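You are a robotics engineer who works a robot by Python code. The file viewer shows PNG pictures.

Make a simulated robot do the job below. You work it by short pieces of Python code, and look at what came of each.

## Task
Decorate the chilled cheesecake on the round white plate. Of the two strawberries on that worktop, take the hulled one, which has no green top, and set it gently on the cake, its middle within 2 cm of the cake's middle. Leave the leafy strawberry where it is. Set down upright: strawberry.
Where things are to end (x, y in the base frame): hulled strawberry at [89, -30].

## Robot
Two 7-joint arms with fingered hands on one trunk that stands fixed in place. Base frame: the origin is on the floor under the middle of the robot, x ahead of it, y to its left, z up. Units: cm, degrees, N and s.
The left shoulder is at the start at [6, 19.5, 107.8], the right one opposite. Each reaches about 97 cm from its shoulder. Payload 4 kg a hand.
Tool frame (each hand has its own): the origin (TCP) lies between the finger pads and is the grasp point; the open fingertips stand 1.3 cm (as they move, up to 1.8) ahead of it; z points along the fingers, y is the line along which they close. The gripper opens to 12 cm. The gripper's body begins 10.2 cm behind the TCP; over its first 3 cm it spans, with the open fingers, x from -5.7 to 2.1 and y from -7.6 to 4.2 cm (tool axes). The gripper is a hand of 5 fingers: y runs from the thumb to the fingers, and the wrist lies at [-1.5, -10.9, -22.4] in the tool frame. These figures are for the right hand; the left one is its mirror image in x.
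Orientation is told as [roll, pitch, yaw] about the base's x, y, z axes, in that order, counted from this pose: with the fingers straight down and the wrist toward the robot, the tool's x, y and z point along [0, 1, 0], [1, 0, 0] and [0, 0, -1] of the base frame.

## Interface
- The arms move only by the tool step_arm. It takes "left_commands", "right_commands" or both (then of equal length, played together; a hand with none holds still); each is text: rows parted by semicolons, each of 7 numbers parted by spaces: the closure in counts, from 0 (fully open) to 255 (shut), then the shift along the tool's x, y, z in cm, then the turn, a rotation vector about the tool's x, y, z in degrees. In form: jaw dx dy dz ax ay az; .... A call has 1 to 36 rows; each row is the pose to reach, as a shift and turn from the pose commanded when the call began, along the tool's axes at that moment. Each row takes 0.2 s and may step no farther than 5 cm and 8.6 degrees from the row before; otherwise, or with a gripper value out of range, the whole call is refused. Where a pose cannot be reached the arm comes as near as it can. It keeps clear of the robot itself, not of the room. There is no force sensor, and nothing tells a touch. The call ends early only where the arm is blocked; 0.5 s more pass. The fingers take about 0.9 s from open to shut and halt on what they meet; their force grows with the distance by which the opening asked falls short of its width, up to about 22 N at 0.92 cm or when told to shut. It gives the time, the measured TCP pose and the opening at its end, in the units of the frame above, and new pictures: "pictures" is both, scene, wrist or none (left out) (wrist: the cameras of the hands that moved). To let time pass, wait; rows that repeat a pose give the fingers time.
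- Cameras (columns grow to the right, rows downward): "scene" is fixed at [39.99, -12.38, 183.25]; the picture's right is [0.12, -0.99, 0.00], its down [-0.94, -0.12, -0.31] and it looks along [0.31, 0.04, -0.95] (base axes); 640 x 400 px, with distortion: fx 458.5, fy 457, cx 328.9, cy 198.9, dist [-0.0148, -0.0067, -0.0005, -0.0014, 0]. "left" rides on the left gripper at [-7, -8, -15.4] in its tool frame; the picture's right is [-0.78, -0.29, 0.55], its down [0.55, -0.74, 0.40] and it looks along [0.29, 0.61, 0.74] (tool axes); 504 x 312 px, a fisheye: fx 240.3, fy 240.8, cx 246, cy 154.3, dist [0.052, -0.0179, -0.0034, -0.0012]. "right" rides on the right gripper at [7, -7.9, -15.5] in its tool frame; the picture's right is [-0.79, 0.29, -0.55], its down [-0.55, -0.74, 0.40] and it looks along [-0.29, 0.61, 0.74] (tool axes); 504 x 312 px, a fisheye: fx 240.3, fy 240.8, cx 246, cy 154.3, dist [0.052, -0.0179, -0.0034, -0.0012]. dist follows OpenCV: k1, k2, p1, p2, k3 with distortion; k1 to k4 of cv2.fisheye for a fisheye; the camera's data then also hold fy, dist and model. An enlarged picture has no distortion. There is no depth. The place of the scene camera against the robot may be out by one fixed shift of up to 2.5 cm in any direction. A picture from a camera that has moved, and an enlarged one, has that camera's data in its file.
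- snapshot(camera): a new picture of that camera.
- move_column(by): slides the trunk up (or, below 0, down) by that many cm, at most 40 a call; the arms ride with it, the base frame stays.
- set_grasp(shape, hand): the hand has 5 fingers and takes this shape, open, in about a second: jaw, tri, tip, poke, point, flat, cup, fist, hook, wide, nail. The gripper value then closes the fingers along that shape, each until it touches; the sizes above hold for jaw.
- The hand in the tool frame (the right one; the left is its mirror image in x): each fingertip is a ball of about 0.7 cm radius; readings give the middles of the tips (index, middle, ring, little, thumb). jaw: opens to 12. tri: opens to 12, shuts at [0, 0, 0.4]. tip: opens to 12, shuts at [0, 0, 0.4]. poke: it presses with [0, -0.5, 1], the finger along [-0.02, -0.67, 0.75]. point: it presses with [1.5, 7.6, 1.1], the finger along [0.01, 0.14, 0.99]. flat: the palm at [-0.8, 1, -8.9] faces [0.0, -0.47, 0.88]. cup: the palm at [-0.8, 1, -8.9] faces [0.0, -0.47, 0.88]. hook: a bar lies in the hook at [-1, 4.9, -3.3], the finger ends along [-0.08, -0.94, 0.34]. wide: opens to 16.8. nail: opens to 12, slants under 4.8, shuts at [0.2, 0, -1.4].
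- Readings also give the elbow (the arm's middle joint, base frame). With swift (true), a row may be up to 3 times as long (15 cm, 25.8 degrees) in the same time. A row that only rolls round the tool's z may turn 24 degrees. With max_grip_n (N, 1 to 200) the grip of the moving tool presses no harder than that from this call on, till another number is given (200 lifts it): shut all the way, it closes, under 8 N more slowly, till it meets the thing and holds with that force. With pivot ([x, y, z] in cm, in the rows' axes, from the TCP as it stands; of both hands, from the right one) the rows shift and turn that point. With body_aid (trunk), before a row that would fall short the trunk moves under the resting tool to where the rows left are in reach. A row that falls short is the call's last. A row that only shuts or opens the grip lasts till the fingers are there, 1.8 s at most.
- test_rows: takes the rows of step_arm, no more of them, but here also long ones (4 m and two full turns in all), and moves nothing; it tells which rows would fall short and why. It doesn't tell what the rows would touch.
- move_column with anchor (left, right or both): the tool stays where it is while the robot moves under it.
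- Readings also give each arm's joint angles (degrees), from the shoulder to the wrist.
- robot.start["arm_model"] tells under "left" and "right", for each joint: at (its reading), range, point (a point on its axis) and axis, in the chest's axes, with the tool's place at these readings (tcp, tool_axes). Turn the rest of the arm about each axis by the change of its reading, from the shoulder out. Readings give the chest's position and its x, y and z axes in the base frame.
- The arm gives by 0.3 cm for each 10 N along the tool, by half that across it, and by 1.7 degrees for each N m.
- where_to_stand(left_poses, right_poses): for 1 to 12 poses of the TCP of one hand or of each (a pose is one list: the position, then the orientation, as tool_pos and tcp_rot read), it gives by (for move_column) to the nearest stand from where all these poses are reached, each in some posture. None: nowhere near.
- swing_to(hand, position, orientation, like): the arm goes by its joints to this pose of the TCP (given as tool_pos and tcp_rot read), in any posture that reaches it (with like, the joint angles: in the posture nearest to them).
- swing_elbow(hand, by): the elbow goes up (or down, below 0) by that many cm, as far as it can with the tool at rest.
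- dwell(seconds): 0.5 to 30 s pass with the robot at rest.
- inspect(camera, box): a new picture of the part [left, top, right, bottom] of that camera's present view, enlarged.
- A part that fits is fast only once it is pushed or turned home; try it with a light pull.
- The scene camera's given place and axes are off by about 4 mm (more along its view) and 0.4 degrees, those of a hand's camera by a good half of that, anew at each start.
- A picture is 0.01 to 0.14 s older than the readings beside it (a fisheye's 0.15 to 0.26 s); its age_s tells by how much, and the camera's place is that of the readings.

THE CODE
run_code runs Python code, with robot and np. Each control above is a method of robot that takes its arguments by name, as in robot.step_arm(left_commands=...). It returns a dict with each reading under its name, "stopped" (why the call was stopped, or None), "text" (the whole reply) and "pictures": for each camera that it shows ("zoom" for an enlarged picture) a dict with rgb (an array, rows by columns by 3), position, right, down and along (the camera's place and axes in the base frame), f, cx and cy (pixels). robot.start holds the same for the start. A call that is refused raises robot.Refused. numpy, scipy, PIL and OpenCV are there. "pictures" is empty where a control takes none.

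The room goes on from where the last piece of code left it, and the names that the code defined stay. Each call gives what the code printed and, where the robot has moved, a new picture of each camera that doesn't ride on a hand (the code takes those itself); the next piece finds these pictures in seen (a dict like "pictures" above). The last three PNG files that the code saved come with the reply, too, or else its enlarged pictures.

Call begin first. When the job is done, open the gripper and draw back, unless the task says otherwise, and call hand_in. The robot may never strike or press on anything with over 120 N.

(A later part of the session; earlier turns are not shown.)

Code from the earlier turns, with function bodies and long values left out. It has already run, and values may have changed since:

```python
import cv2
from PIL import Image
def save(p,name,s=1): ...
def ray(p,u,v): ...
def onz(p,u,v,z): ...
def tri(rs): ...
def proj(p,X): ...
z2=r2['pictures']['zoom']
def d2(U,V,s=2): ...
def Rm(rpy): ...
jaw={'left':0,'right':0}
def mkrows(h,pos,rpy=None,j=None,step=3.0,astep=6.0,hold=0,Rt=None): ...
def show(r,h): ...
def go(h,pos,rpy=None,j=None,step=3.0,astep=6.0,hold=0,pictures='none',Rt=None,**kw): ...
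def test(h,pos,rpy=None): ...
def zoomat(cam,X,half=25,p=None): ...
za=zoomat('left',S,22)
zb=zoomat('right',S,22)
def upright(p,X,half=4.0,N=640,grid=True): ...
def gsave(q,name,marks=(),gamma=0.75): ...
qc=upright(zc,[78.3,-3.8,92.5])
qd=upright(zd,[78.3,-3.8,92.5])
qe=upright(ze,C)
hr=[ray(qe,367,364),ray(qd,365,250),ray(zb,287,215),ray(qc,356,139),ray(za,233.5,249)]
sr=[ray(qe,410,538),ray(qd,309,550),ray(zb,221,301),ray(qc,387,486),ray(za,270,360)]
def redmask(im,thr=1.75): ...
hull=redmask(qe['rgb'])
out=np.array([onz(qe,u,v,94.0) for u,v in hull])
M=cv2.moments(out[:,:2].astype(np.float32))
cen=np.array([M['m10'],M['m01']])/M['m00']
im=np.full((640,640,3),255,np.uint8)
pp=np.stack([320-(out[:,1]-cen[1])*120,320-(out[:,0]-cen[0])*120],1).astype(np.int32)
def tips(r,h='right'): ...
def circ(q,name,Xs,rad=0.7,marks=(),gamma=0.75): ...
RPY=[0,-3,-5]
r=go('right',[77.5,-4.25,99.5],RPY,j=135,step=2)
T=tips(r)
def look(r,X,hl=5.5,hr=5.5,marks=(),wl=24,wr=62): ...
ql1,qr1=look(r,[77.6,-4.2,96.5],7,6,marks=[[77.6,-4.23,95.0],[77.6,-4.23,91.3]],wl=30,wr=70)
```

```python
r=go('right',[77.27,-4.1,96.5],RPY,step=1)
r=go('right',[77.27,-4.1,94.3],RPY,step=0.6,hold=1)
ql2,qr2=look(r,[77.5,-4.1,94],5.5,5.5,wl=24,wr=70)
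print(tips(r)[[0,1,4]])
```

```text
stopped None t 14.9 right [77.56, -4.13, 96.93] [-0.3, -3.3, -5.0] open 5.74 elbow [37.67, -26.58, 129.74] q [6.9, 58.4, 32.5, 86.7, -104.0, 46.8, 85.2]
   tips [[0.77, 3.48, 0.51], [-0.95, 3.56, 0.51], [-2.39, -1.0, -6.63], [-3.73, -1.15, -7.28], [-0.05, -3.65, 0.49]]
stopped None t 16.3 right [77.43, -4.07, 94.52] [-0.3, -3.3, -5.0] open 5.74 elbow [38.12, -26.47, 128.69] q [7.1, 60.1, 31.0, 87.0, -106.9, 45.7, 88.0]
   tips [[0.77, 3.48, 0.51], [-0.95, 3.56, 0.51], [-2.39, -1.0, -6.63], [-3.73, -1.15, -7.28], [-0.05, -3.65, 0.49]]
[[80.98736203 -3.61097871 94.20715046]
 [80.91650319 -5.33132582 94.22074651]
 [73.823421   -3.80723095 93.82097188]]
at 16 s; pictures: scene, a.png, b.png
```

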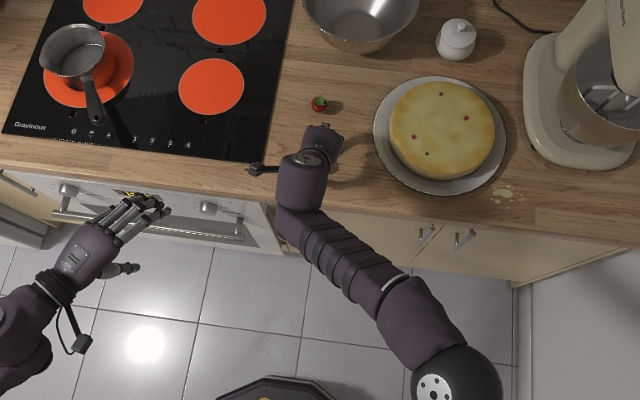

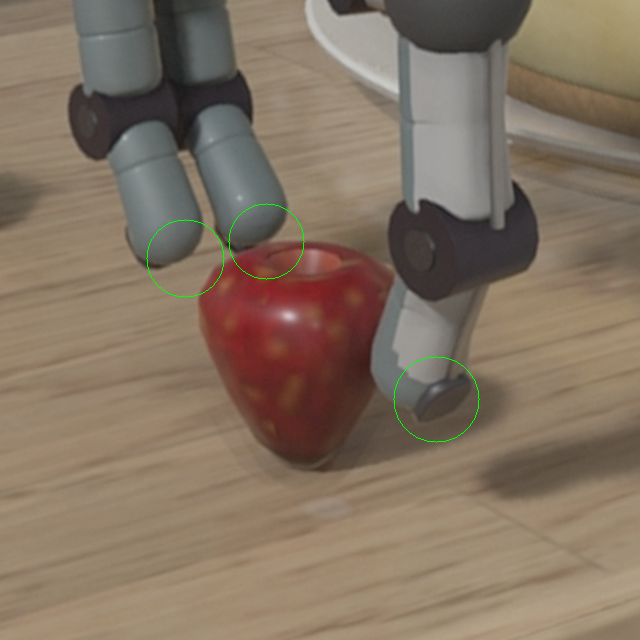

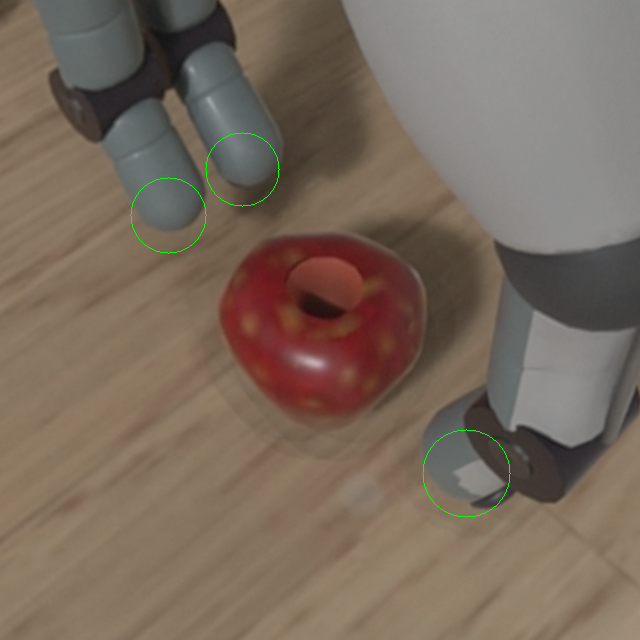

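```python
r=go('right',[77.37,-3.98,93.9],RPY,step=0.3,hold=1)
r=go('right',[77.37,-3.98,93.9],RPY,j=166,hold=2,max_grip_n=3)
ql3,qr3=look(r,[77.5,-4.1,94],4.5,4.5,wl=20,wr=60)
print(tips(r)[[0,1,4]])
```

```text
stopped None t 17.0 right [77.61, -4.13, 94.27] [-0.3, -3.3, -4.9] open 5.74 elbow [38.03, -26.42, 128.35] q [7.0, 60.5, 30.8, 86.6, -107.1, 45.6, 88.1]
   tips [[0.77, 3.48, 0.51], [-0.95, 3.56, 0.51], [-2.39, -1.0, -6.63], [-3.73, -1.15, -7.28], [-0.05, -3.65, 0.49]]
stopped None t 18.3 right [77.6, -4.14, 94.27] [-0.3, -3.4, -5.0] open 4.14 elbow [38.03, -26.42, 128.35] q [7.0, 60.5, 30.8, 86.6, -107.1, 45.5, 88.1]
   tips [[0.87, 2.69, 0.47], [-0.88, 2.65, 0.55], [-2.39, -1.0, -6.63], [-3.73, -1.15, -7.28], [-0.04, -2.92, 0.41]]
[[80.37869354 -3.5122632  93.95582059]
 [80.19054397 -5.25288336 93.88273705]
 [74.71676872 -3.93005714 93.68776174]]
at 18 s; pictures: scene, a.png, b.png
```

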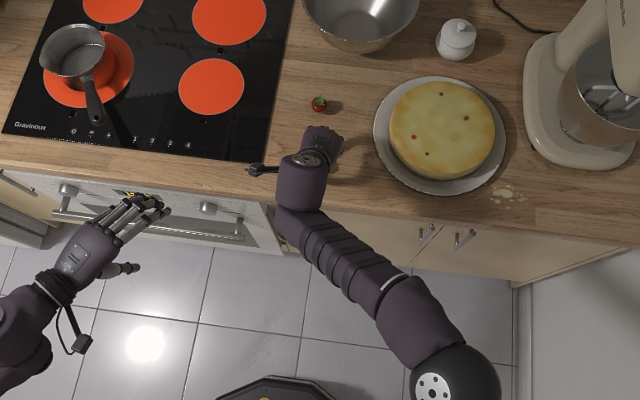

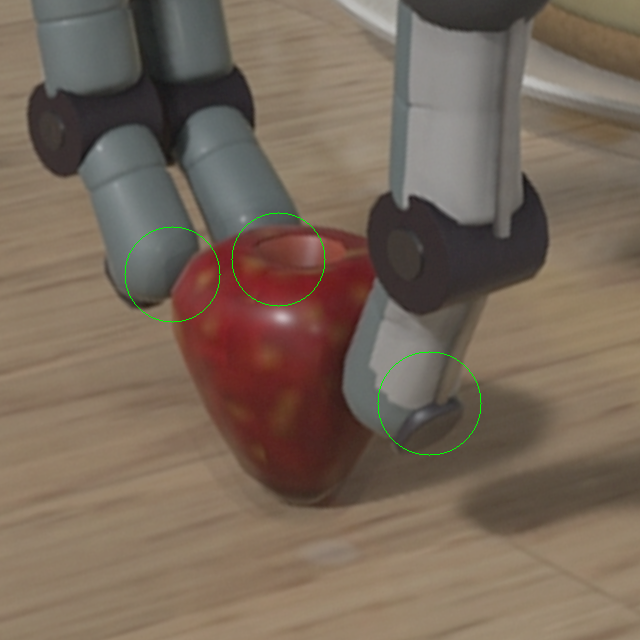

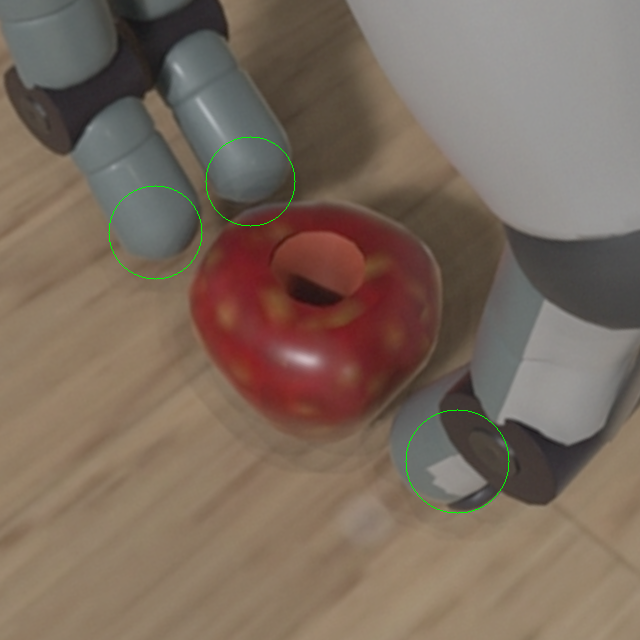

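```python
r=go('right',[77.37,-3.98,93.9],RPY,j=255,hold=3,max_grip_n=3)
ql4,qr4=look(r,[77.5,-4.1,94],4.5,4.5,wl=20,wr=60)
print(tips(r)[[0,1,4]]);rg=r
```

```text
stopped None t 19.9 right [77.6, -4.14, 94.28] [-0.3, -3.4, -5.0] open 2.99 elbow [38.13, -26.36, 128.7] q [7.0, 60.5, 30.8, 86.6, -107.1, 45.5, 88.1]
   tips [[0.89, 2.09, 0.41], [-0.87, 2.13, 0.54], [-2.39, -0.86, -7.17], [-3.72, -0.93, -7.92], [-0.01, -2.36, 0.34]]
[[79.78026067 -3.43951563 93.9900258 ]
 [79.67372293 -5.19757676 93.87182773]
 [75.27217608 -3.94816688 93.80069234]]
at 20 s; pictures: scene, a.png, b.png
```

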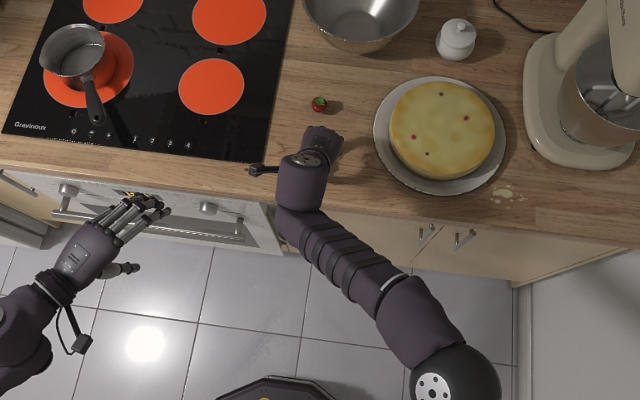

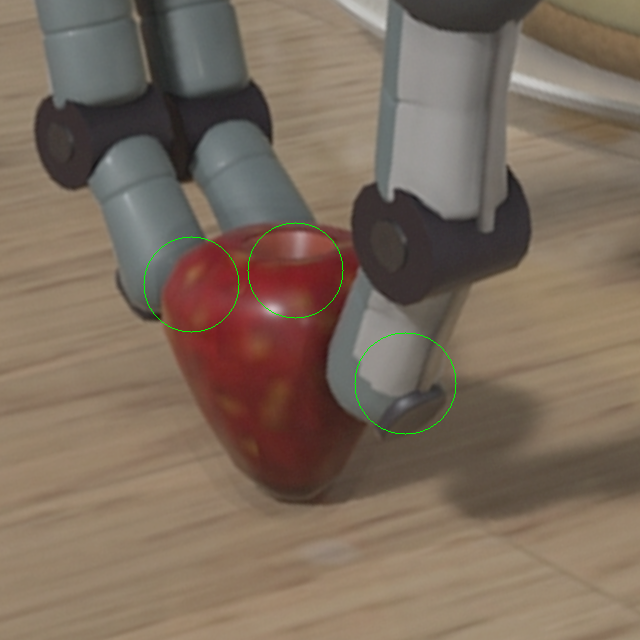

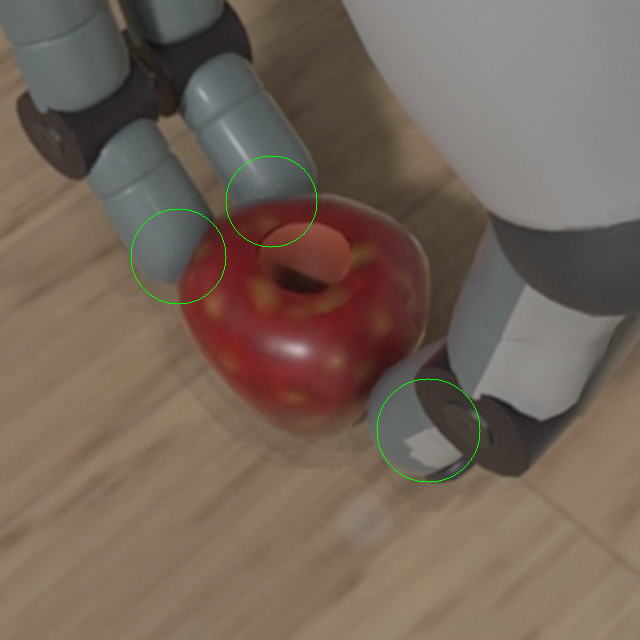

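```python
r=go('right',[77.37,-3.98,95.4],RPY,step=0.3)
r=go('right',[77.37,-3.98,98.9],RPY,step=0.7,hold=1)
ql5,qr5=look(r,[77.5,-4.1,99],4.5,4.5,wl=20,wr=60)
```

```text
stopped None t 21.3 right [77.65, -3.94, 95.8] [-0.3, -3.4, -5.0] open 3.0 elbow [38.23, -26.69, 129.03] q [7.5, 60.0, 32.8, 86.5, -106.0, 46.9, 86.2]
   tips [[0.89, 2.09, 0.41], [-0.87, 2.13, 0.54], [-2.39, -0.86, -7.17], [-3.72, -0.93, -7.92], [-0.01, -2.36, 0.34]]
stopped None t 23.1 right [77.45, -4.04, 99.23] [-0.2, -3.4, -5.0] open 3.0 elbow [37.09, -26.82, 130.64] q [6.7, 57.1, 34.1, 86.4, -101.7, 48.2, 82.9]
   tips [[0.89, 2.09, 0.41], [-0.87, 2.13, 0.54], [-2.39, -0.86, -7.17], [-3.72, -0.93, -7.92], [-0.01, -2.36, 0.34]]
at 23 s; pictures: scene, a.png, b.png
```

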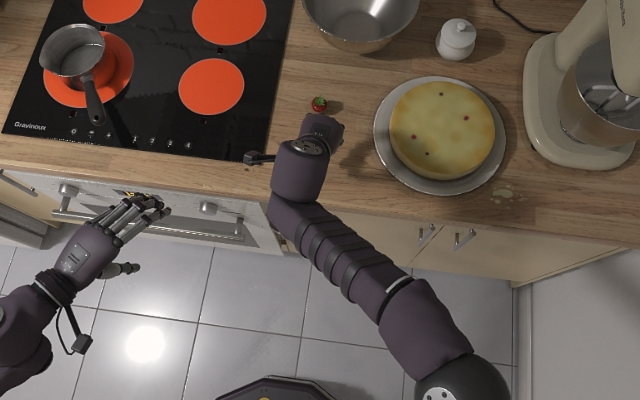

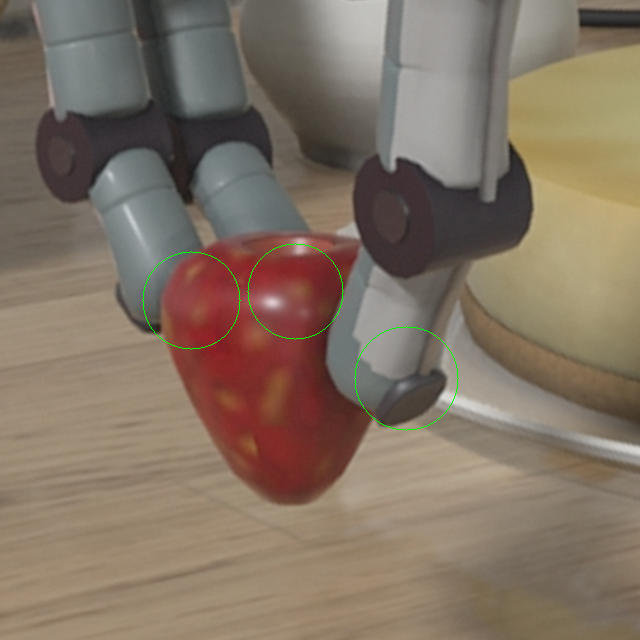

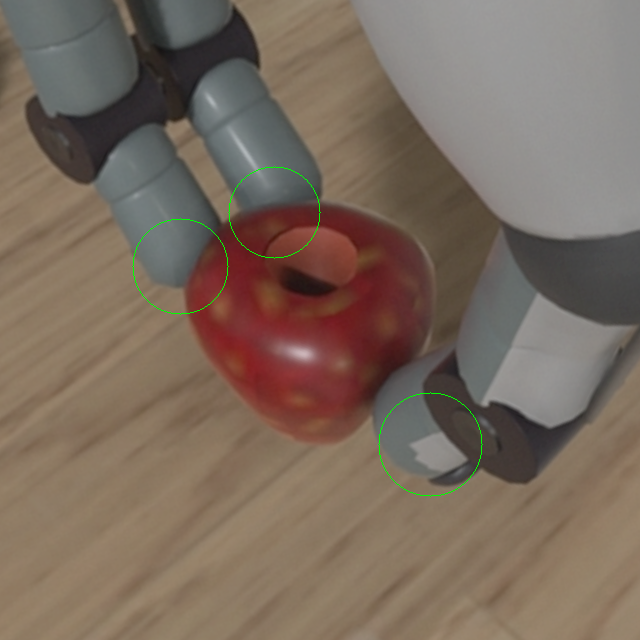

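```python
r=go('right',[76,-5,106],RPY,step=1.5)
r=go('right',[72,-31,107],RPY,step=2,pictures='wrist')
pr=r['pictures']['right'];save(pr,'r.png',2)
K=[88.5,-30,96.6]
zk1=zoomat('right',K,95);qk1=upright(zk1,K,13,800);gsave(qk1,'b.png',[K],1)
zk2=zoomat('left',K,45);qk2=upright(zk2,K,13,800);gsave(qk2,'a.png',[K],1)
```

```text
stopped None t 24.6 right [76.1, -4.99, 106.31] [-0.2, -3.4, -5.0] open 3.0 elbow [34.92, -27.74, 134.61] q [7.3, 50.0, 38.6, 88.2, -94.2, 51.9, 76.8]
   tips [[0.89, 2.09, 0.41], [-0.87, 2.13, 0.54], [-2.39, -0.86, -7.17], [-3.72, -0.93, -7.92], [-0.01, -2.36, 0.34]]
stopped None t 28.0 right [72.13, -31.04, 107.42] [0.2, -3.3, -4.9] open 3.0 elbow [24.67, -38.82, 138.6] q [35.5, 32.8, 40.8, 98.8, -81.9, 33.3, 54.5]
   tips [[0.89, 2.09, 0.41], [-0.87, 2.13, 0.54], [-2.39, -0.86, -7.17], [-3.72, -0.93, -7.92], [-0.01, -2.36, 0.34]]
at 28 s; pictures: scene, r.png, b.png, a.png
```

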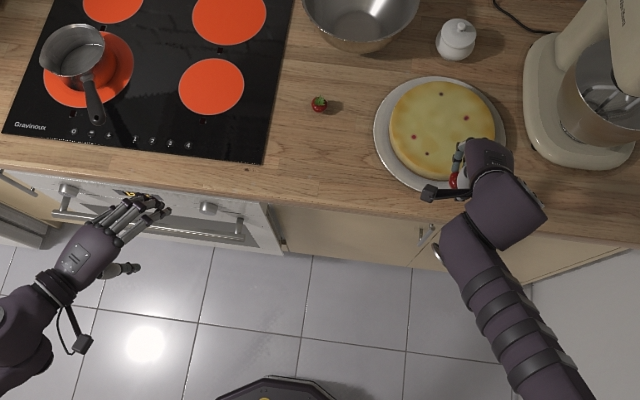

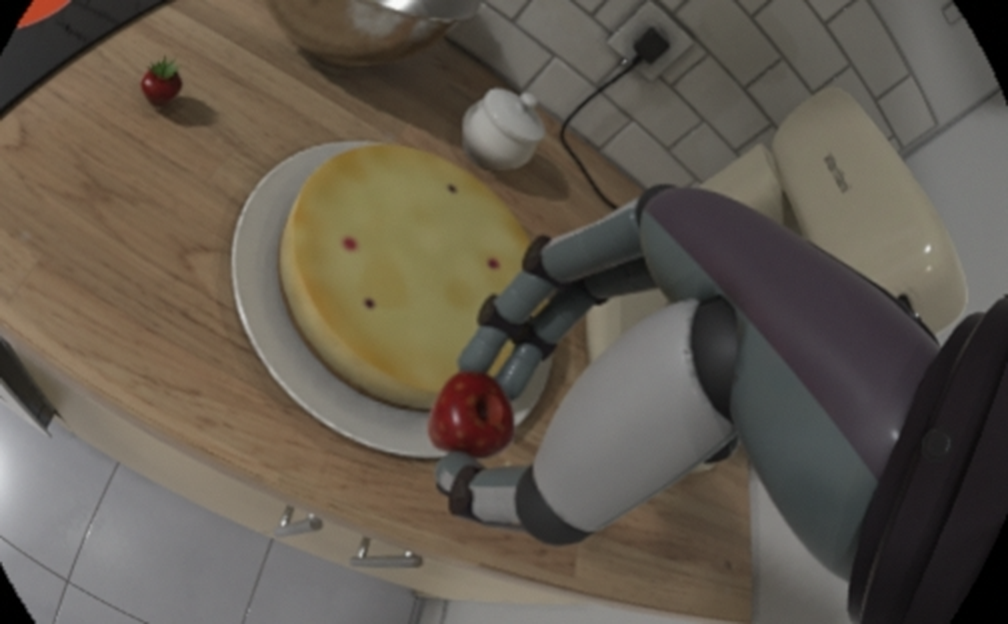

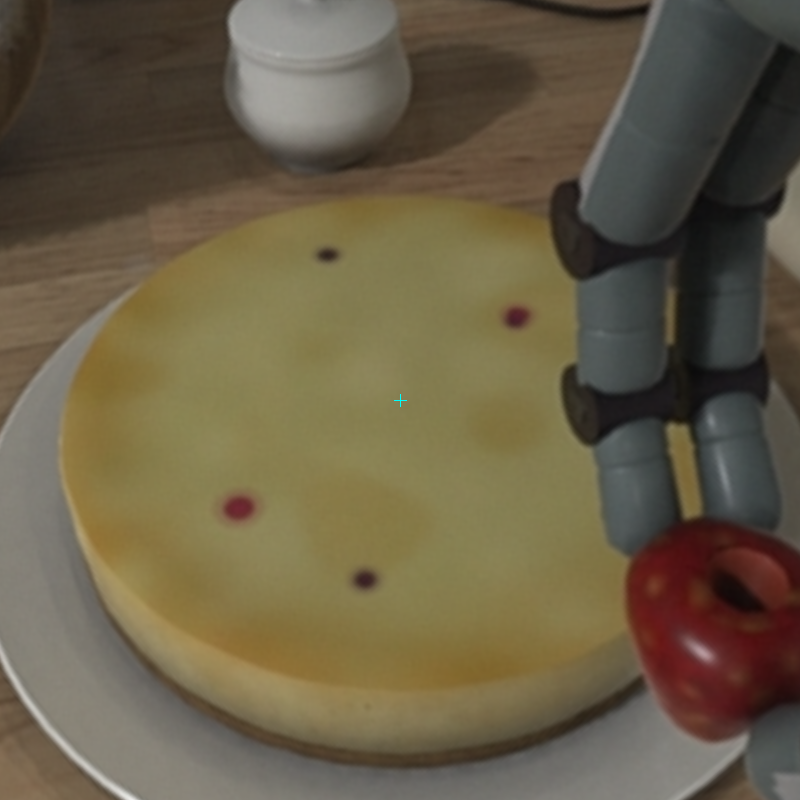

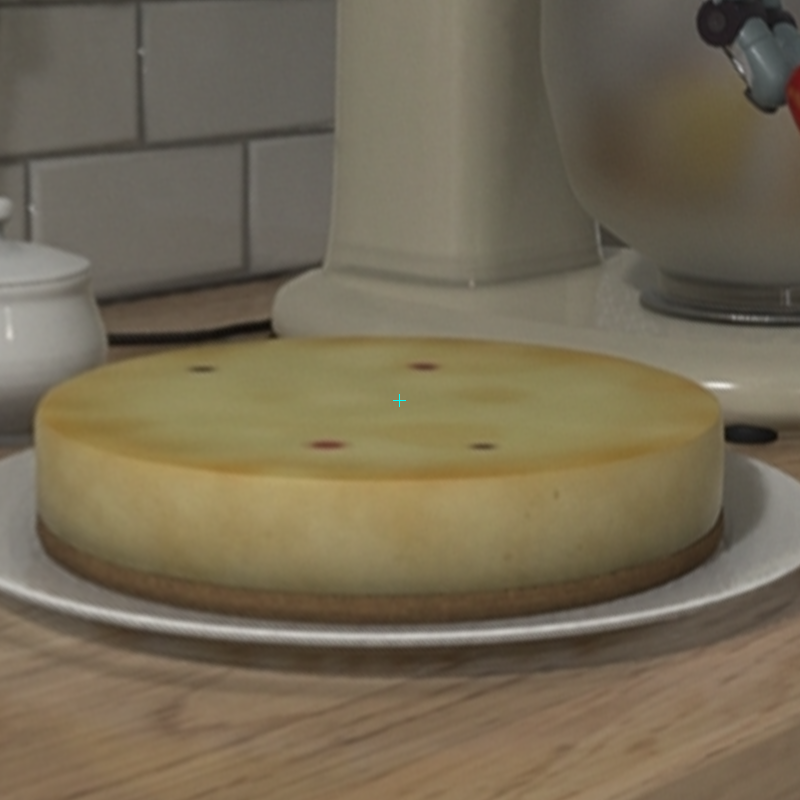

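```python
mk={'rn':((239,508),(326,445),(245,204)),'dn':((365,579),(483,446.5),(282,252)),'rf':((516,317),(423,366.5),(393,151)),'df':((327,255),(202,369),(322,83))}
MK={}
for n,(a,b,c) in mk.items():
    MK[n],e=tri([ray(qk1,*a),ray(qk2,*b)]);print(n,MK[n],e)
zc_=np.mean([m[2] for m in MK.values()]);print(zc_)
rim=[(400,196),(300,203),(200,242),(130,295),(80,365),(62,450),(85,530),(150,610),(250,668),(400,690),(520,677),(600,645),(500,208)]
def fitc(P):
    P=np.array(P)[:,:2];A=np.c_[2*P,np.ones(len(P))];s=np.linalg.lstsq(A,(P**2).sum(1),rcond=None)[0]
    rr=np.sqrt(s[2]+s[0]**2+s[1]**2);return s[:2],rr,np.round(np.linalg.norm(P-s[:2],axis=1)-rr,2)
print(fitc([onz(qk1,u,v,zc_-0.1) for u,v in rim]))
rim2=[(320,46),(250,64),(200,108),(182,170),(200,235),(260,289),(335,308),(410,288),(460,237),(475,180),(455,115),(400,63)]
off=np.mean([MK[n]-onz(z2,*mk[n][2],zc_) for n in mk],0);print(off)
c2=fitc([onz(z2,u,v,zc_-0.1)+off for u,v in rim2]);print(c2)
```

```text
rn [ 85.79118007 -24.13534249  96.39001039] [0.2069856099698931, 0.2069856099699203]
dn [ 82.23559492 -27.17462742  96.4280994 ] [0.17368325845231303, 0.17368325845229704]
rf [ 91.81947329 -35.02439436  96.40860655] [0.21609818890970475, 0.21609818890970917]
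df [ 97.04106579 -29.32937667  96.40631832] [0.22282401972691915, 0.22282401972690402]
96.40825866267336
(array([ 89.13033134, -30.26850891]), np.float64(11.06843406863403), array([-0.04,  0.23,  0.06, -0.06, -0.07, -0.04, -0.06,  0.01,  0.1 ,
       -0.02,  0.04, -0.01, -0.14]))
[1.7441028  0.63561202 0.        ]
(array([ 89.41468105, -30.22936772]), np.float64(10.943283826773815), array([-0.09, -0.27, -0.12,  0.03,  0.21,  0.13,  0.03, -0.19, -0.22,
        0.  ,  0.17,  0.31]))
at 28 s; pictures: none, as the robot has not moved
```

```python
RPY2=[0,-5.2,-5]
test('right',[88.9,-30.1,105],RPY2)
r=go('right',[88.9,-30.1,104.5],RPY2,step=1.5)
r=go('right',[88.9,-30.1,101.2],RPY2,step=0.7,hold=1)
KC=np.array([89.15,-30.2,96.4])
ql6,qr6=look(r,[89.1,-30.1,99.5],5,5,marks=[KC],wl=18,wr=65)
```

```text
every row is in reach
right fingertips at the last pose, as now bent (base frame): [[91.3, -29.4, 105.1], [91.1, -31.2, 105.1], [87.3, -32.4, 112.5], [87.1, -33.7, 113.2], [86.7, -29.9, 104.8]]
stopped None t 31.7 right [89.08, -30.18, 105.06] [0.0, -5.3, -4.9] open 3.0 elbow [39.11, -28.67, 124.24] q [14.7, 67.3, 43.8, 38.2, -75.2, 47.7, 23.4]
   tips [[0.89, 2.09, 0.41], [-0.87, 2.13, 0.54], [-2.39, -0.86, -7.17], [-3.72, -0.93, -7.92], [-0.07, -2.35, 0.39]]
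stopped None t 33.2 right [89.12, -30.08, 101.52] [0.1, -5.5, -4.8] open 3.0 elbow [38.86, -30.11, 123.06] q [17.2, 68.4, 43.6, 42.5, -78.6, 44.4, 27.4]
   tips [[0.89, 2.09, 0.41], [-0.87, 2.13, 0.54], [-2.39, -0.86, -7.17], [-3.72, -0.93, -7.92], [-0.07, -2.35, 0.39]]
at 33 s; pictures: scene, a.png, b.png
```

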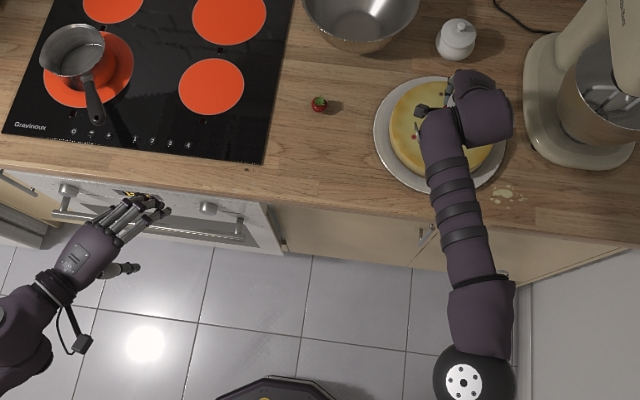

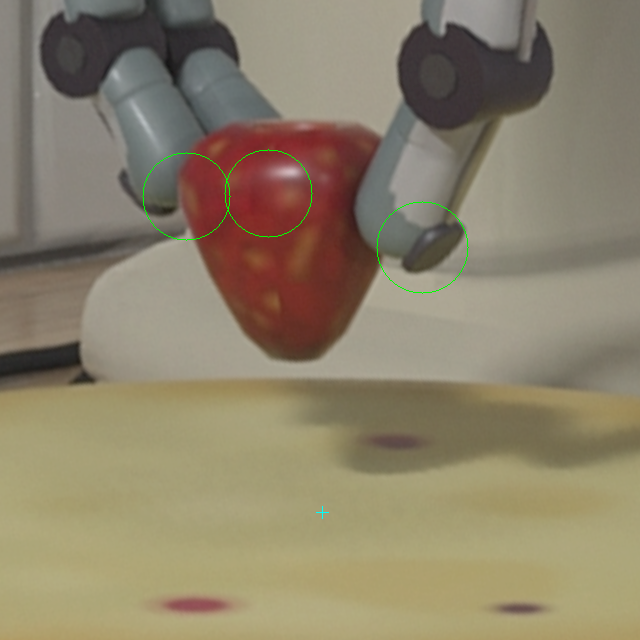

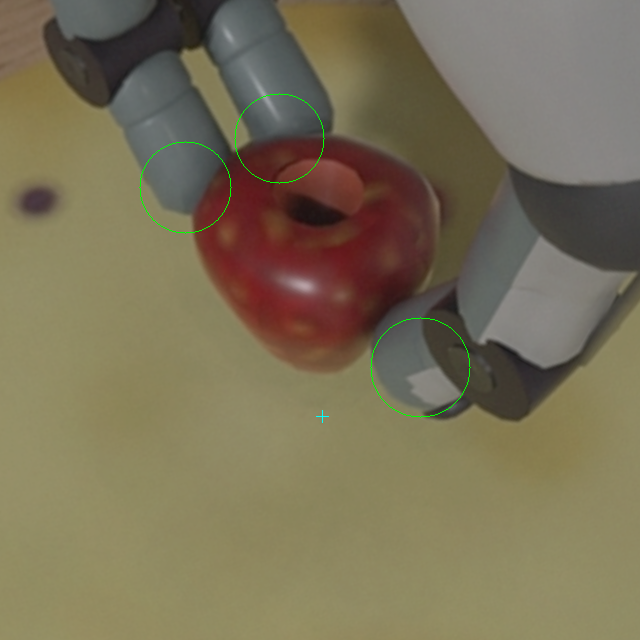

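```python
print('hole',tri([ray(ql6,292,125),ray(qr6,318,192)]))
for n,uv in [('rf',(396,441)),('rn',(195,605)),('dn',(520,608))]: print(n,proj(ql6,MK[n]),uv)
print('df',proj(qr6,MK['df']),(37,201),onz(qr6,37,201,96.4),MK['df'])
r=go('right',[88.85,-30.1,99.5],RPY2,step=0.3,hold=1)
ql7,qr7=look(r,[89.1,-30.1,98.2],4,5,marks=[KC],wl=18,wr=65)
```

```text
hole (array([ 89.27352479, -29.95695085, 102.5438015 ]), [0.20310208345909864, 0.20310208345912142])
rf [[402.84792577 445.79385441]] (396, 441)
rn [[201.97011067 610.19670339]] (195, 605)
dn [[527.54033558 611.29817133]] (520, 608)
df [[ 26.04914152 185.95594212]] (37, 201) [ 96.57639856 -29.27104943  96.4       ] [ 97.04106579 -29.32937667  96.40631832]
stopped None t 34.7 right [88.98, -30.07, 99.85] [0.1, -5.5, -4.8] open 3.0 elbow [38.76, -30.8, 122.75] q [17.9, 68.8, 42.1, 44.3, -79.3, 42.4, 29.2]
   tips [[0.89, 2.09, 0.41], [-0.87, 2.13, 0.54], [-2.39, -0.86, -7.17], [-3.72, -0.93, -7.92], [-0.07, -2.35, 0.39]]
at 35 s; pictures: scene, a.png, b.png
```

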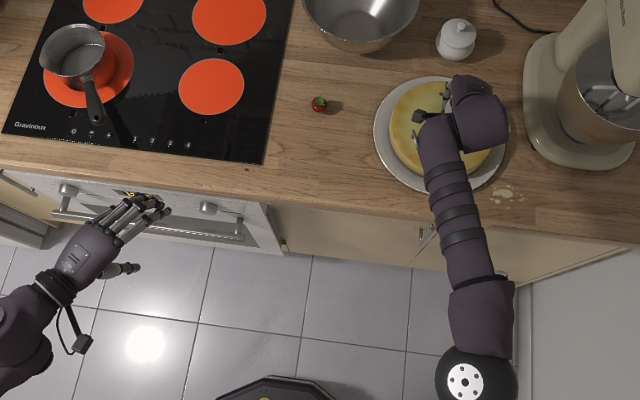

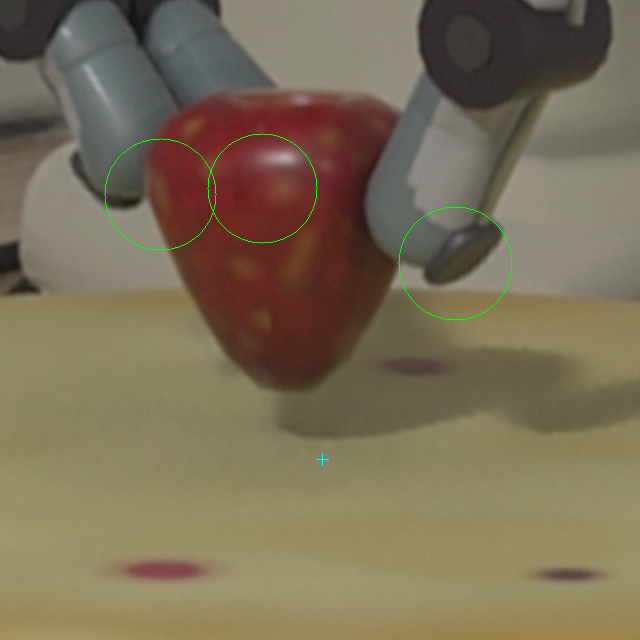

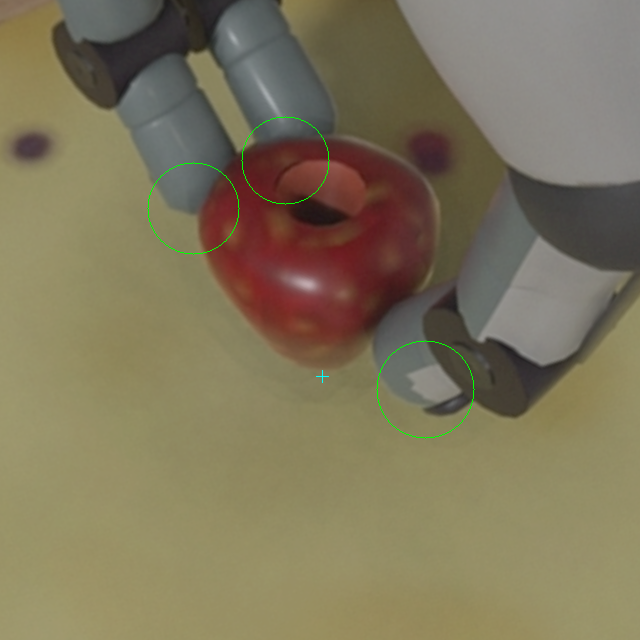

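```python
h=tri([ray(ql7,287,99),ray(qr7,321,192)]);m=tri([ray(ql7,413,366),ray(qr7,430,152)])
print('hole',h);print('rf',m,MK['rf'])
print('gap',h[0][2]-3.7-m[0][2])
print('df right only',tri([ray(qr7,31,147),ray(qk1,327,255)]),'rf right only',tri([ray(qr7,430,152),ray(qk1,516,317)]))
print('tip z',tri([ray(ql7,290,386),(h[0],np.array([0,0,1.]))]))
```

```text
hole (array([ 89.44824161, -30.16987787, 100.92507126]), [0.20053218260657021, 0.20053218260656688])
rf (array([ 91.58805554, -34.82738673,  96.59884241]), [0.1850948704329457, 0.18509487043295159]) [ 91.81947329 -35.02439436  96.40860655]
gap 0.6262288425537008
df right only (array([ 96.59089112, -29.38861582,  96.52795882]), [0.015855097924407865, 0.01585509792442843]) rf right only (array([ 91.58061298, -35.09765759,  96.38579926]), [0.004557598042073347, 0.004557598042083465])
tip z (array([ 89.5082111 , -30.11267858,  97.29444231]), [0.08287398912460467, 0.08287398912462951])
at 35 s; pictures: none, as the robot has not moved
```

```python
frames=[ql7]
def side():
    z=zoomat('left',[89.1,-30.1,98.2],18);return upright(z,[89.1,-30.1,98.2],4)
r=go('right',[88.85,-30.1,99.1],RPY2,step=0.12,hold=2);frames.append(side())
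r=go('right',[88.85,-30.1,98.9],RPY2,step=0.1,hold=2);frames.append(side())
def strip(fr,name):
    Image.fromarray(np.hstack([(255*(f['rgb'][60:600,110:500]/255.)**0.75).astype(np.uint8) for f in fr])).save(name)
strip(frames,'a.png')
```

```text
stopped None t 36.2 right [89.01, -30.14, 99.6] [0.1, -5.5, -4.8] open 3.0 elbow [38.76, -30.8, 122.75] q [18.1, 68.8, 41.8, 44.7, -79.4, 41.9, 29.6]
   tips [[0.89, 2.09, 0.41], [-0.87, 2.13, 0.54], [-2.39, -0.86, -7.17], [-3.72, -0.93, -7.92], [-0.07, -2.35, 0.39]]
stopped None t 37.0 right [88.98, -30.02, 99.32] [0.1, -5.5, -4.8] open 3.0 elbow [39.05, -30.73, 122.43] q [18.2, 68.8, 41.6, 45.2, -79.6, 41.6, 30.1]
   tips [[0.89, 2.09, 0.41], [-0.87, 2.13, 0.54], [-2.39, -0.86, -7.17], [-3.72, -0.93, -7.92], [-0.07, -2.35, 0.39]]
at 37 s; pictures: scene, a.png
```

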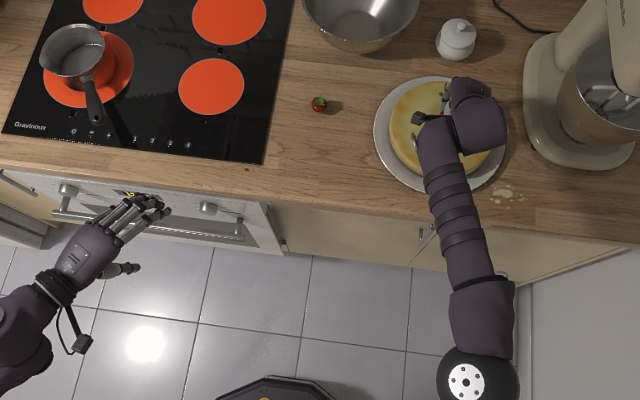

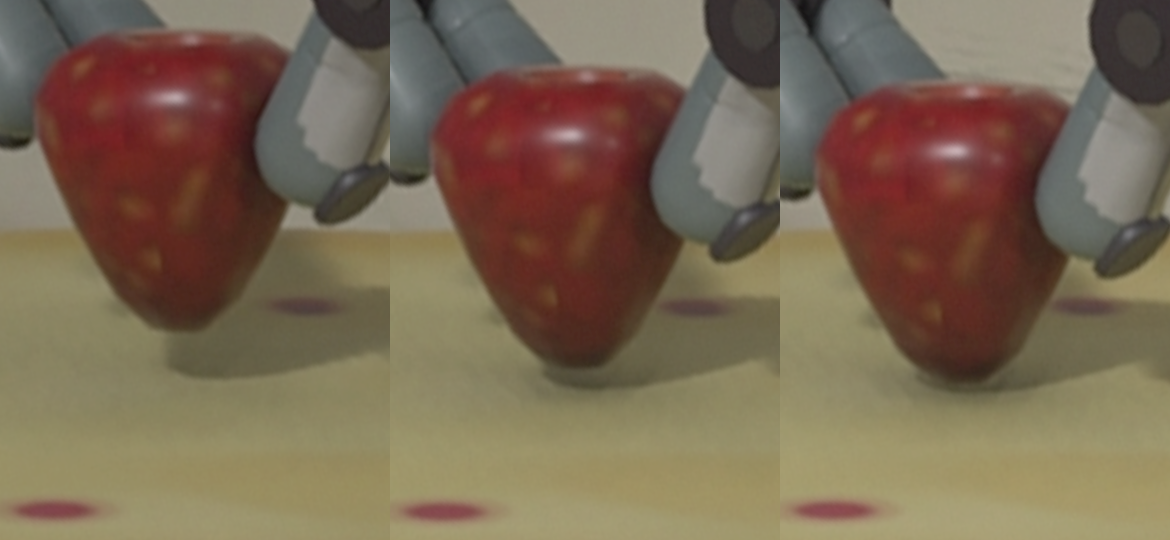

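```python
r=go('right',[88.85,-30.1,98.75],RPY2,step=0.05,hold=2);frames.append(side())
strip(frames[-3:],'a.png')
zr=zoomat('right',[89.1,-30.1,98.2],65);gsave(upright(zr,[89.1,-30.1,98.2],5),'b.png')
```

```text
stopped None t 38.3 right [89.09, -30.1, 99.28] [0.1, -5.5, -4.8] open 3.0 elbow [38.98, -30.61, 122.28] q [18.2, 69.0, 41.7, 44.8, -79.4, 41.6, 29.7]
   tips [[0.89, 2.09, 0.41], [-0.87, 2.13, 0.54], [-2.39, -0.86, -7.17], [-3.72, -0.93, -7.92], [-0.07, -2.35, 0.39]]
at 38 s; pictures: scene, a.png, b.png
```

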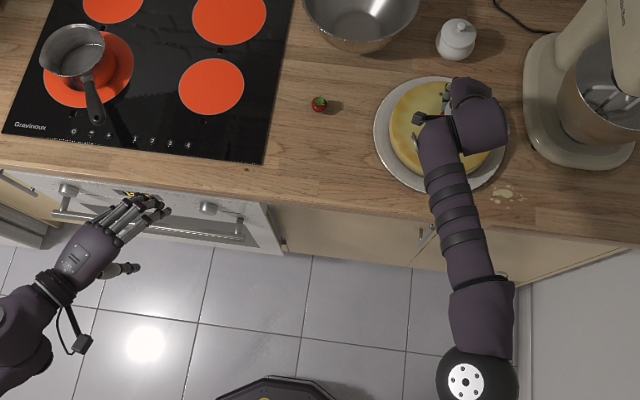

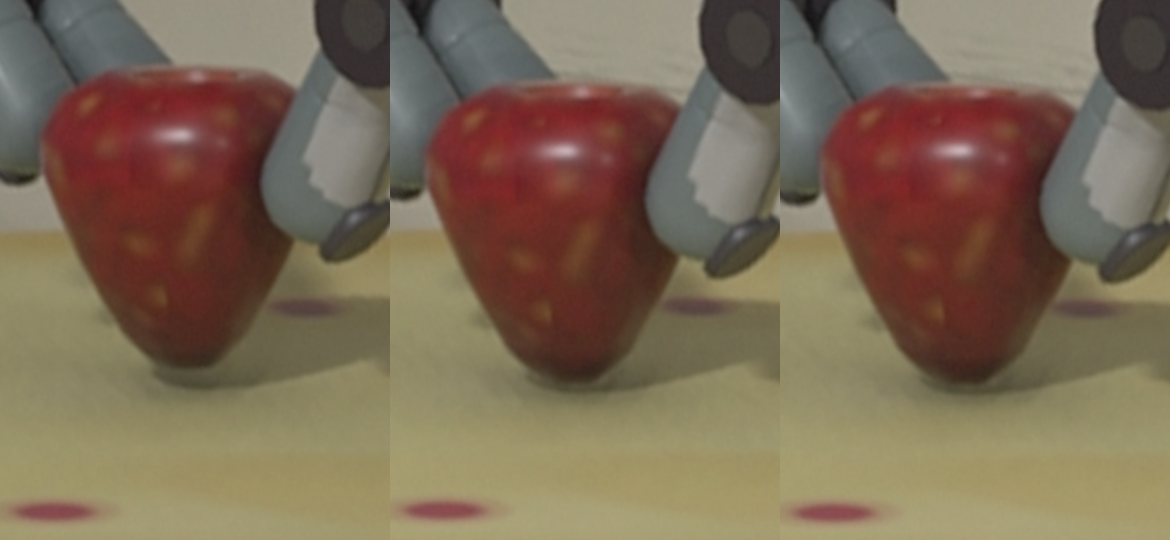

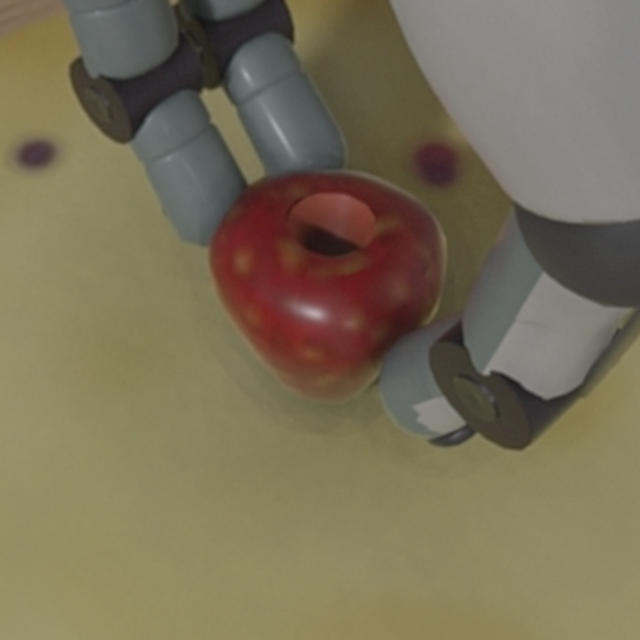

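```python
r=robot.step_arm(right_commands='; '.join('%d 0 0 0 0 0 0'%j for j in (186,186,179,179,172,172,165,165)));jaw['right']=165;show(r,'right')
frames.append(side());strip(frames[-2:],'a.png')
zr=zoomat('right',[89.1,-30.1,98.2],65);gsave(upright(zr,[89.1,-30.1,98.2],5),'b.png')
```

```text
stopped None t 40.3 right [88.87, -30.22, 99.14] [0.1, -5.5, -4.8] open 4.16 elbow [38.98, -30.61, 122.28] q [18.2, 69.0, 41.6, 44.9, -79.5, 41.5, 29.7]
   tips [[0.94, 2.77, 0.53], [-0.93, 2.81, 0.47], [-2.43, -0.97, -6.55], [-3.7, -1.01, -7.38], [-0.01, -2.84, 0.39]]
at 40 s; pictures: scene, a.png, b.png
```

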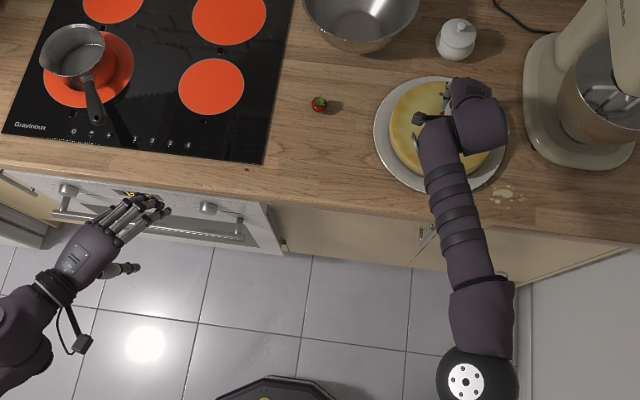

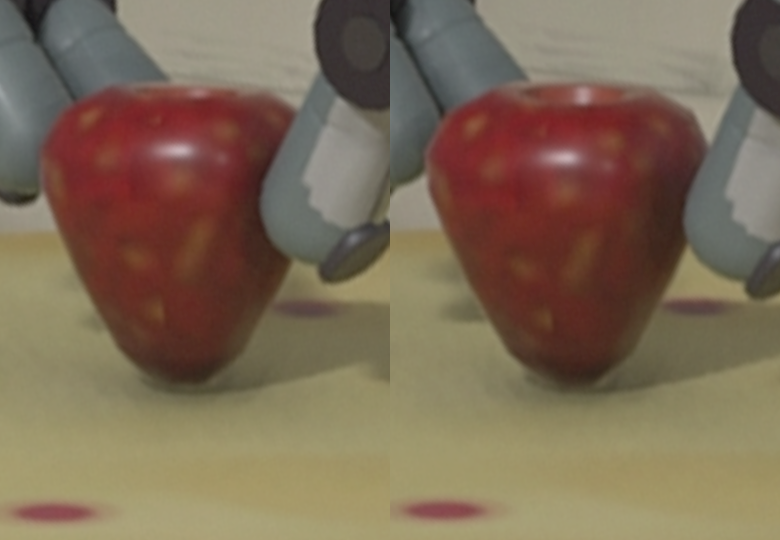

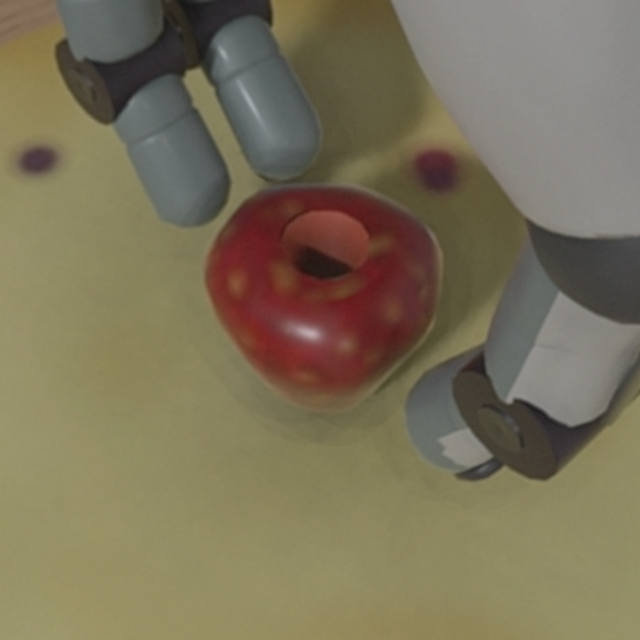

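```python
r=robot.step_arm(right_commands='; '.join('%d 0 0 0 0 0 0'%j for j in (150,135,120,120)));jaw['right']=120;show(r,'right')
r=go('right',[88.7,-30.1,105],RPY2,step=0.8)
r=go('right',[72,-31,109],RPY2,step=2.5,j=120)
zk3=zoomat('right',[89.1,-30.1,97],95);qk3=upright(zk3,[89.1,-30.1,97],13,800);gsave(qk3,'b.png',[KC],1)
r=go('right',[52,-31,114],[0,0,0],step=3,j=0)
r=robot.dwell(seconds=5)
zk4=zoomat('left',K,45);qk4=upright(zk4,[89.1,-30.1,97],13,800);gsave(qk4,'a.png',[KC],1)
zs=robot.inspect(camera='scene',box=[290,60,530,210])['pictures']['zoom'];save(zs,'c.png',1.5)
```

```text
stopped None t 41.9 right [88.87, -30.21, 99.14] [0.1, -5.5, -4.8] open 6.39 elbow [38.98, -30.61, 122.28] q [18.2, 69.0, 41.6, 44.9, -79.5, 41.5, 29.7]
   tips [[0.85, 3.89, 0.48], [-0.93, 3.93, 0.51], [-2.43, -0.97, -6.55], [-3.7, -1.01, -7.38], [0.0, -3.96, 0.4]]
stopped None t 43.9 right [89.0, -30.02, 105.37] [0.1, -5.5, -4.8] open 6.39 elbow [38.7, -29.16, 124.17] q [15.0, 66.7, 43.9, 39.3, -75.5, 47.8, 24.0]
   tips [[0.85, 3.89, 0.48], [-0.93, 3.93, 0.51], [-2.43, -0.97, -6.55], [-3.7, -1.01, -7.38], [0.0, -3.96, 0.4]]
stopped None t 46.7 right [71.96, -31.11, 109.18] [0.1, -5.5, -4.8] open 6.4 elbow [23.96, -38.7, 139.62] q [36.1, 30.5, 41.3, 100.0, -82.7, 32.0, 55.7]
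   tips [[0.85, 3.89, 0.48], [-0.93, 3.93, 0.51], [-2.43, -0.97, -6.55], [-3.7, -1.01, -7.38], [0.0, -3.96, 0.4]]
stopped None t 49.5 right [52.05, -31.08, 114.32] [0.0, -0.3, 0.1] open 11.29 elbow [7.28, -28.96, 149.79] q [48.5, -6.1, 46.5, 124.1, -27.9, 23.7, 14.5]
   tips [[0.95, 6.71, 0.5], [-0.81, 6.73, 0.55], [-2.43, -0.97, -6.55], [-3.7, -1.01, -7.38], [0.01, -6.72, 0.14]]
at 55 s; pictures: scene, b.png, a.png, c.png
```

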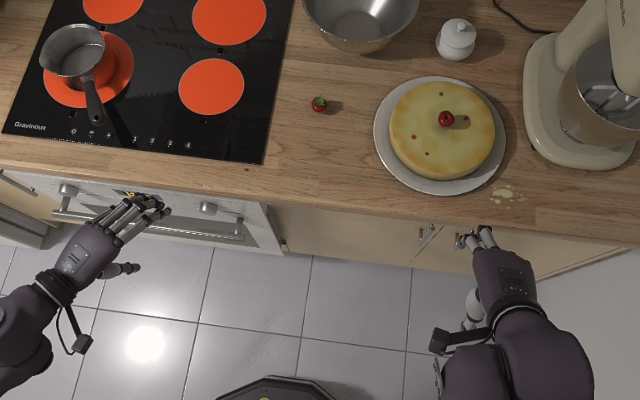

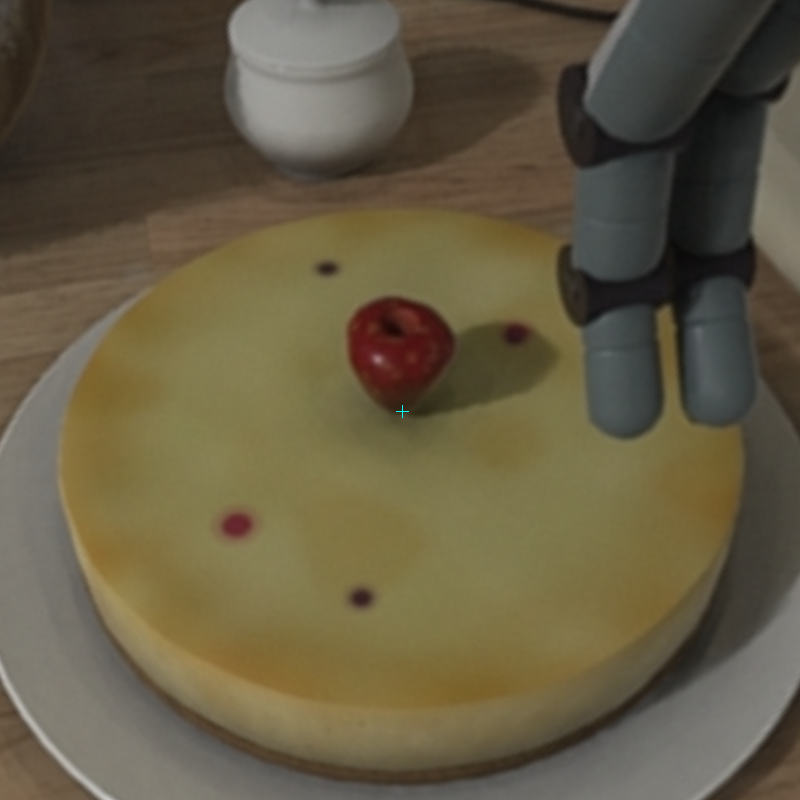

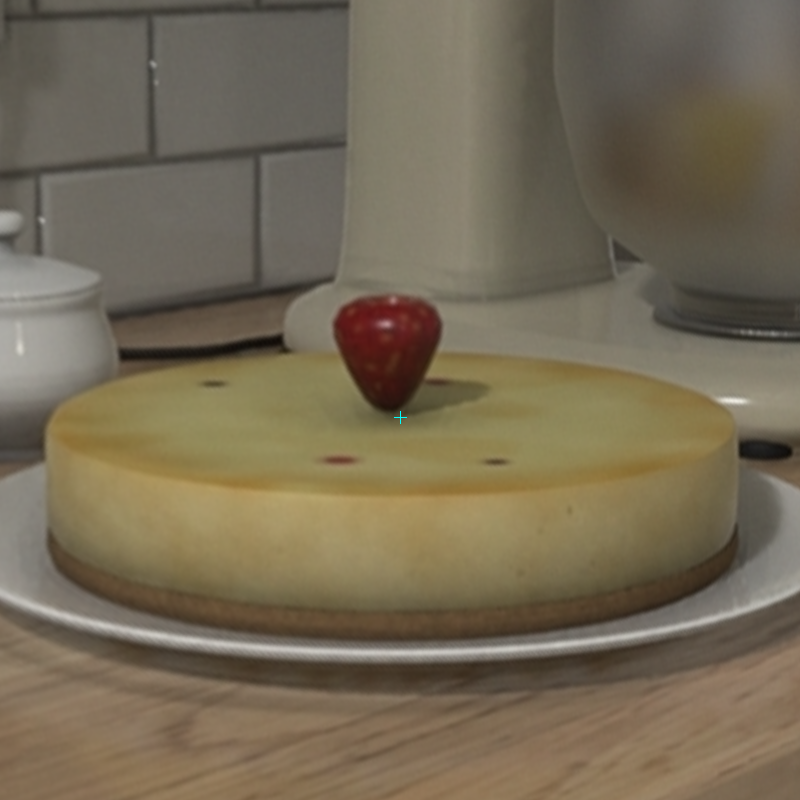

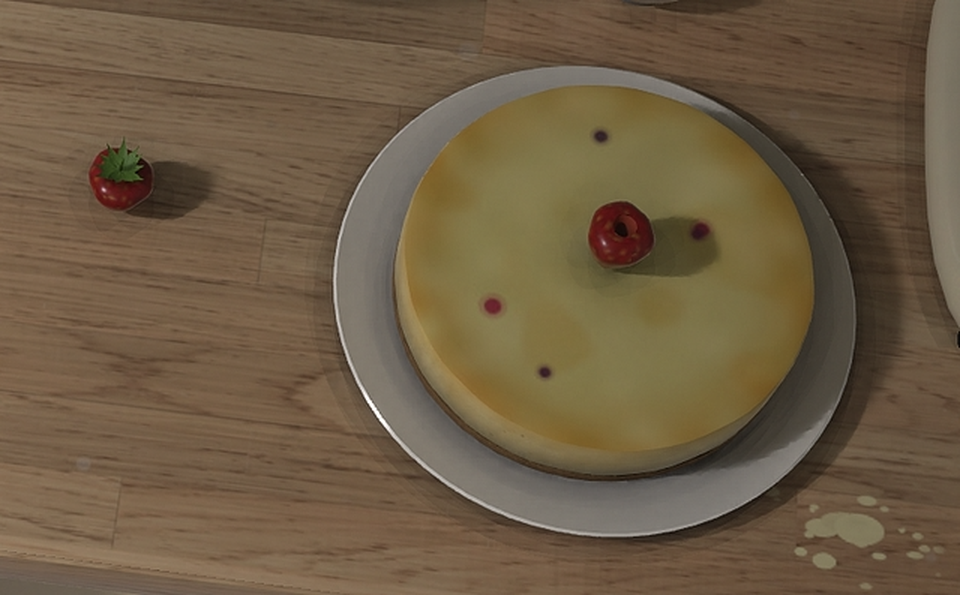

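```python
h,e=tri([ray(qk3,399,322),ray(qk4,388,298)]);print(h,e,'offset from cake middle',np.linalg.norm(h[:2]-KC[:2]),'from [89,-30]',np.linalg.norm(h[:2]-[89,-30]))
print(r['right_opening'],r['left_opening'],r['right_tool_pos'],r['left_tool_pos'])
```

```text
[ 89.43673453 -30.07964549 100.22240627] [0.13794590175495042, 0.13794590175496071] offset from cake middle 0.3109692897915513 from [89,-30] 0.44393744559259546
11.29 11.97 [52.06, -31.09, 114.32] [55.05, 22.17, 103.98]
at 55 s; pictures: none, as the robot has not moved
```

Request:
hand_in()

```text
Handed in.
```

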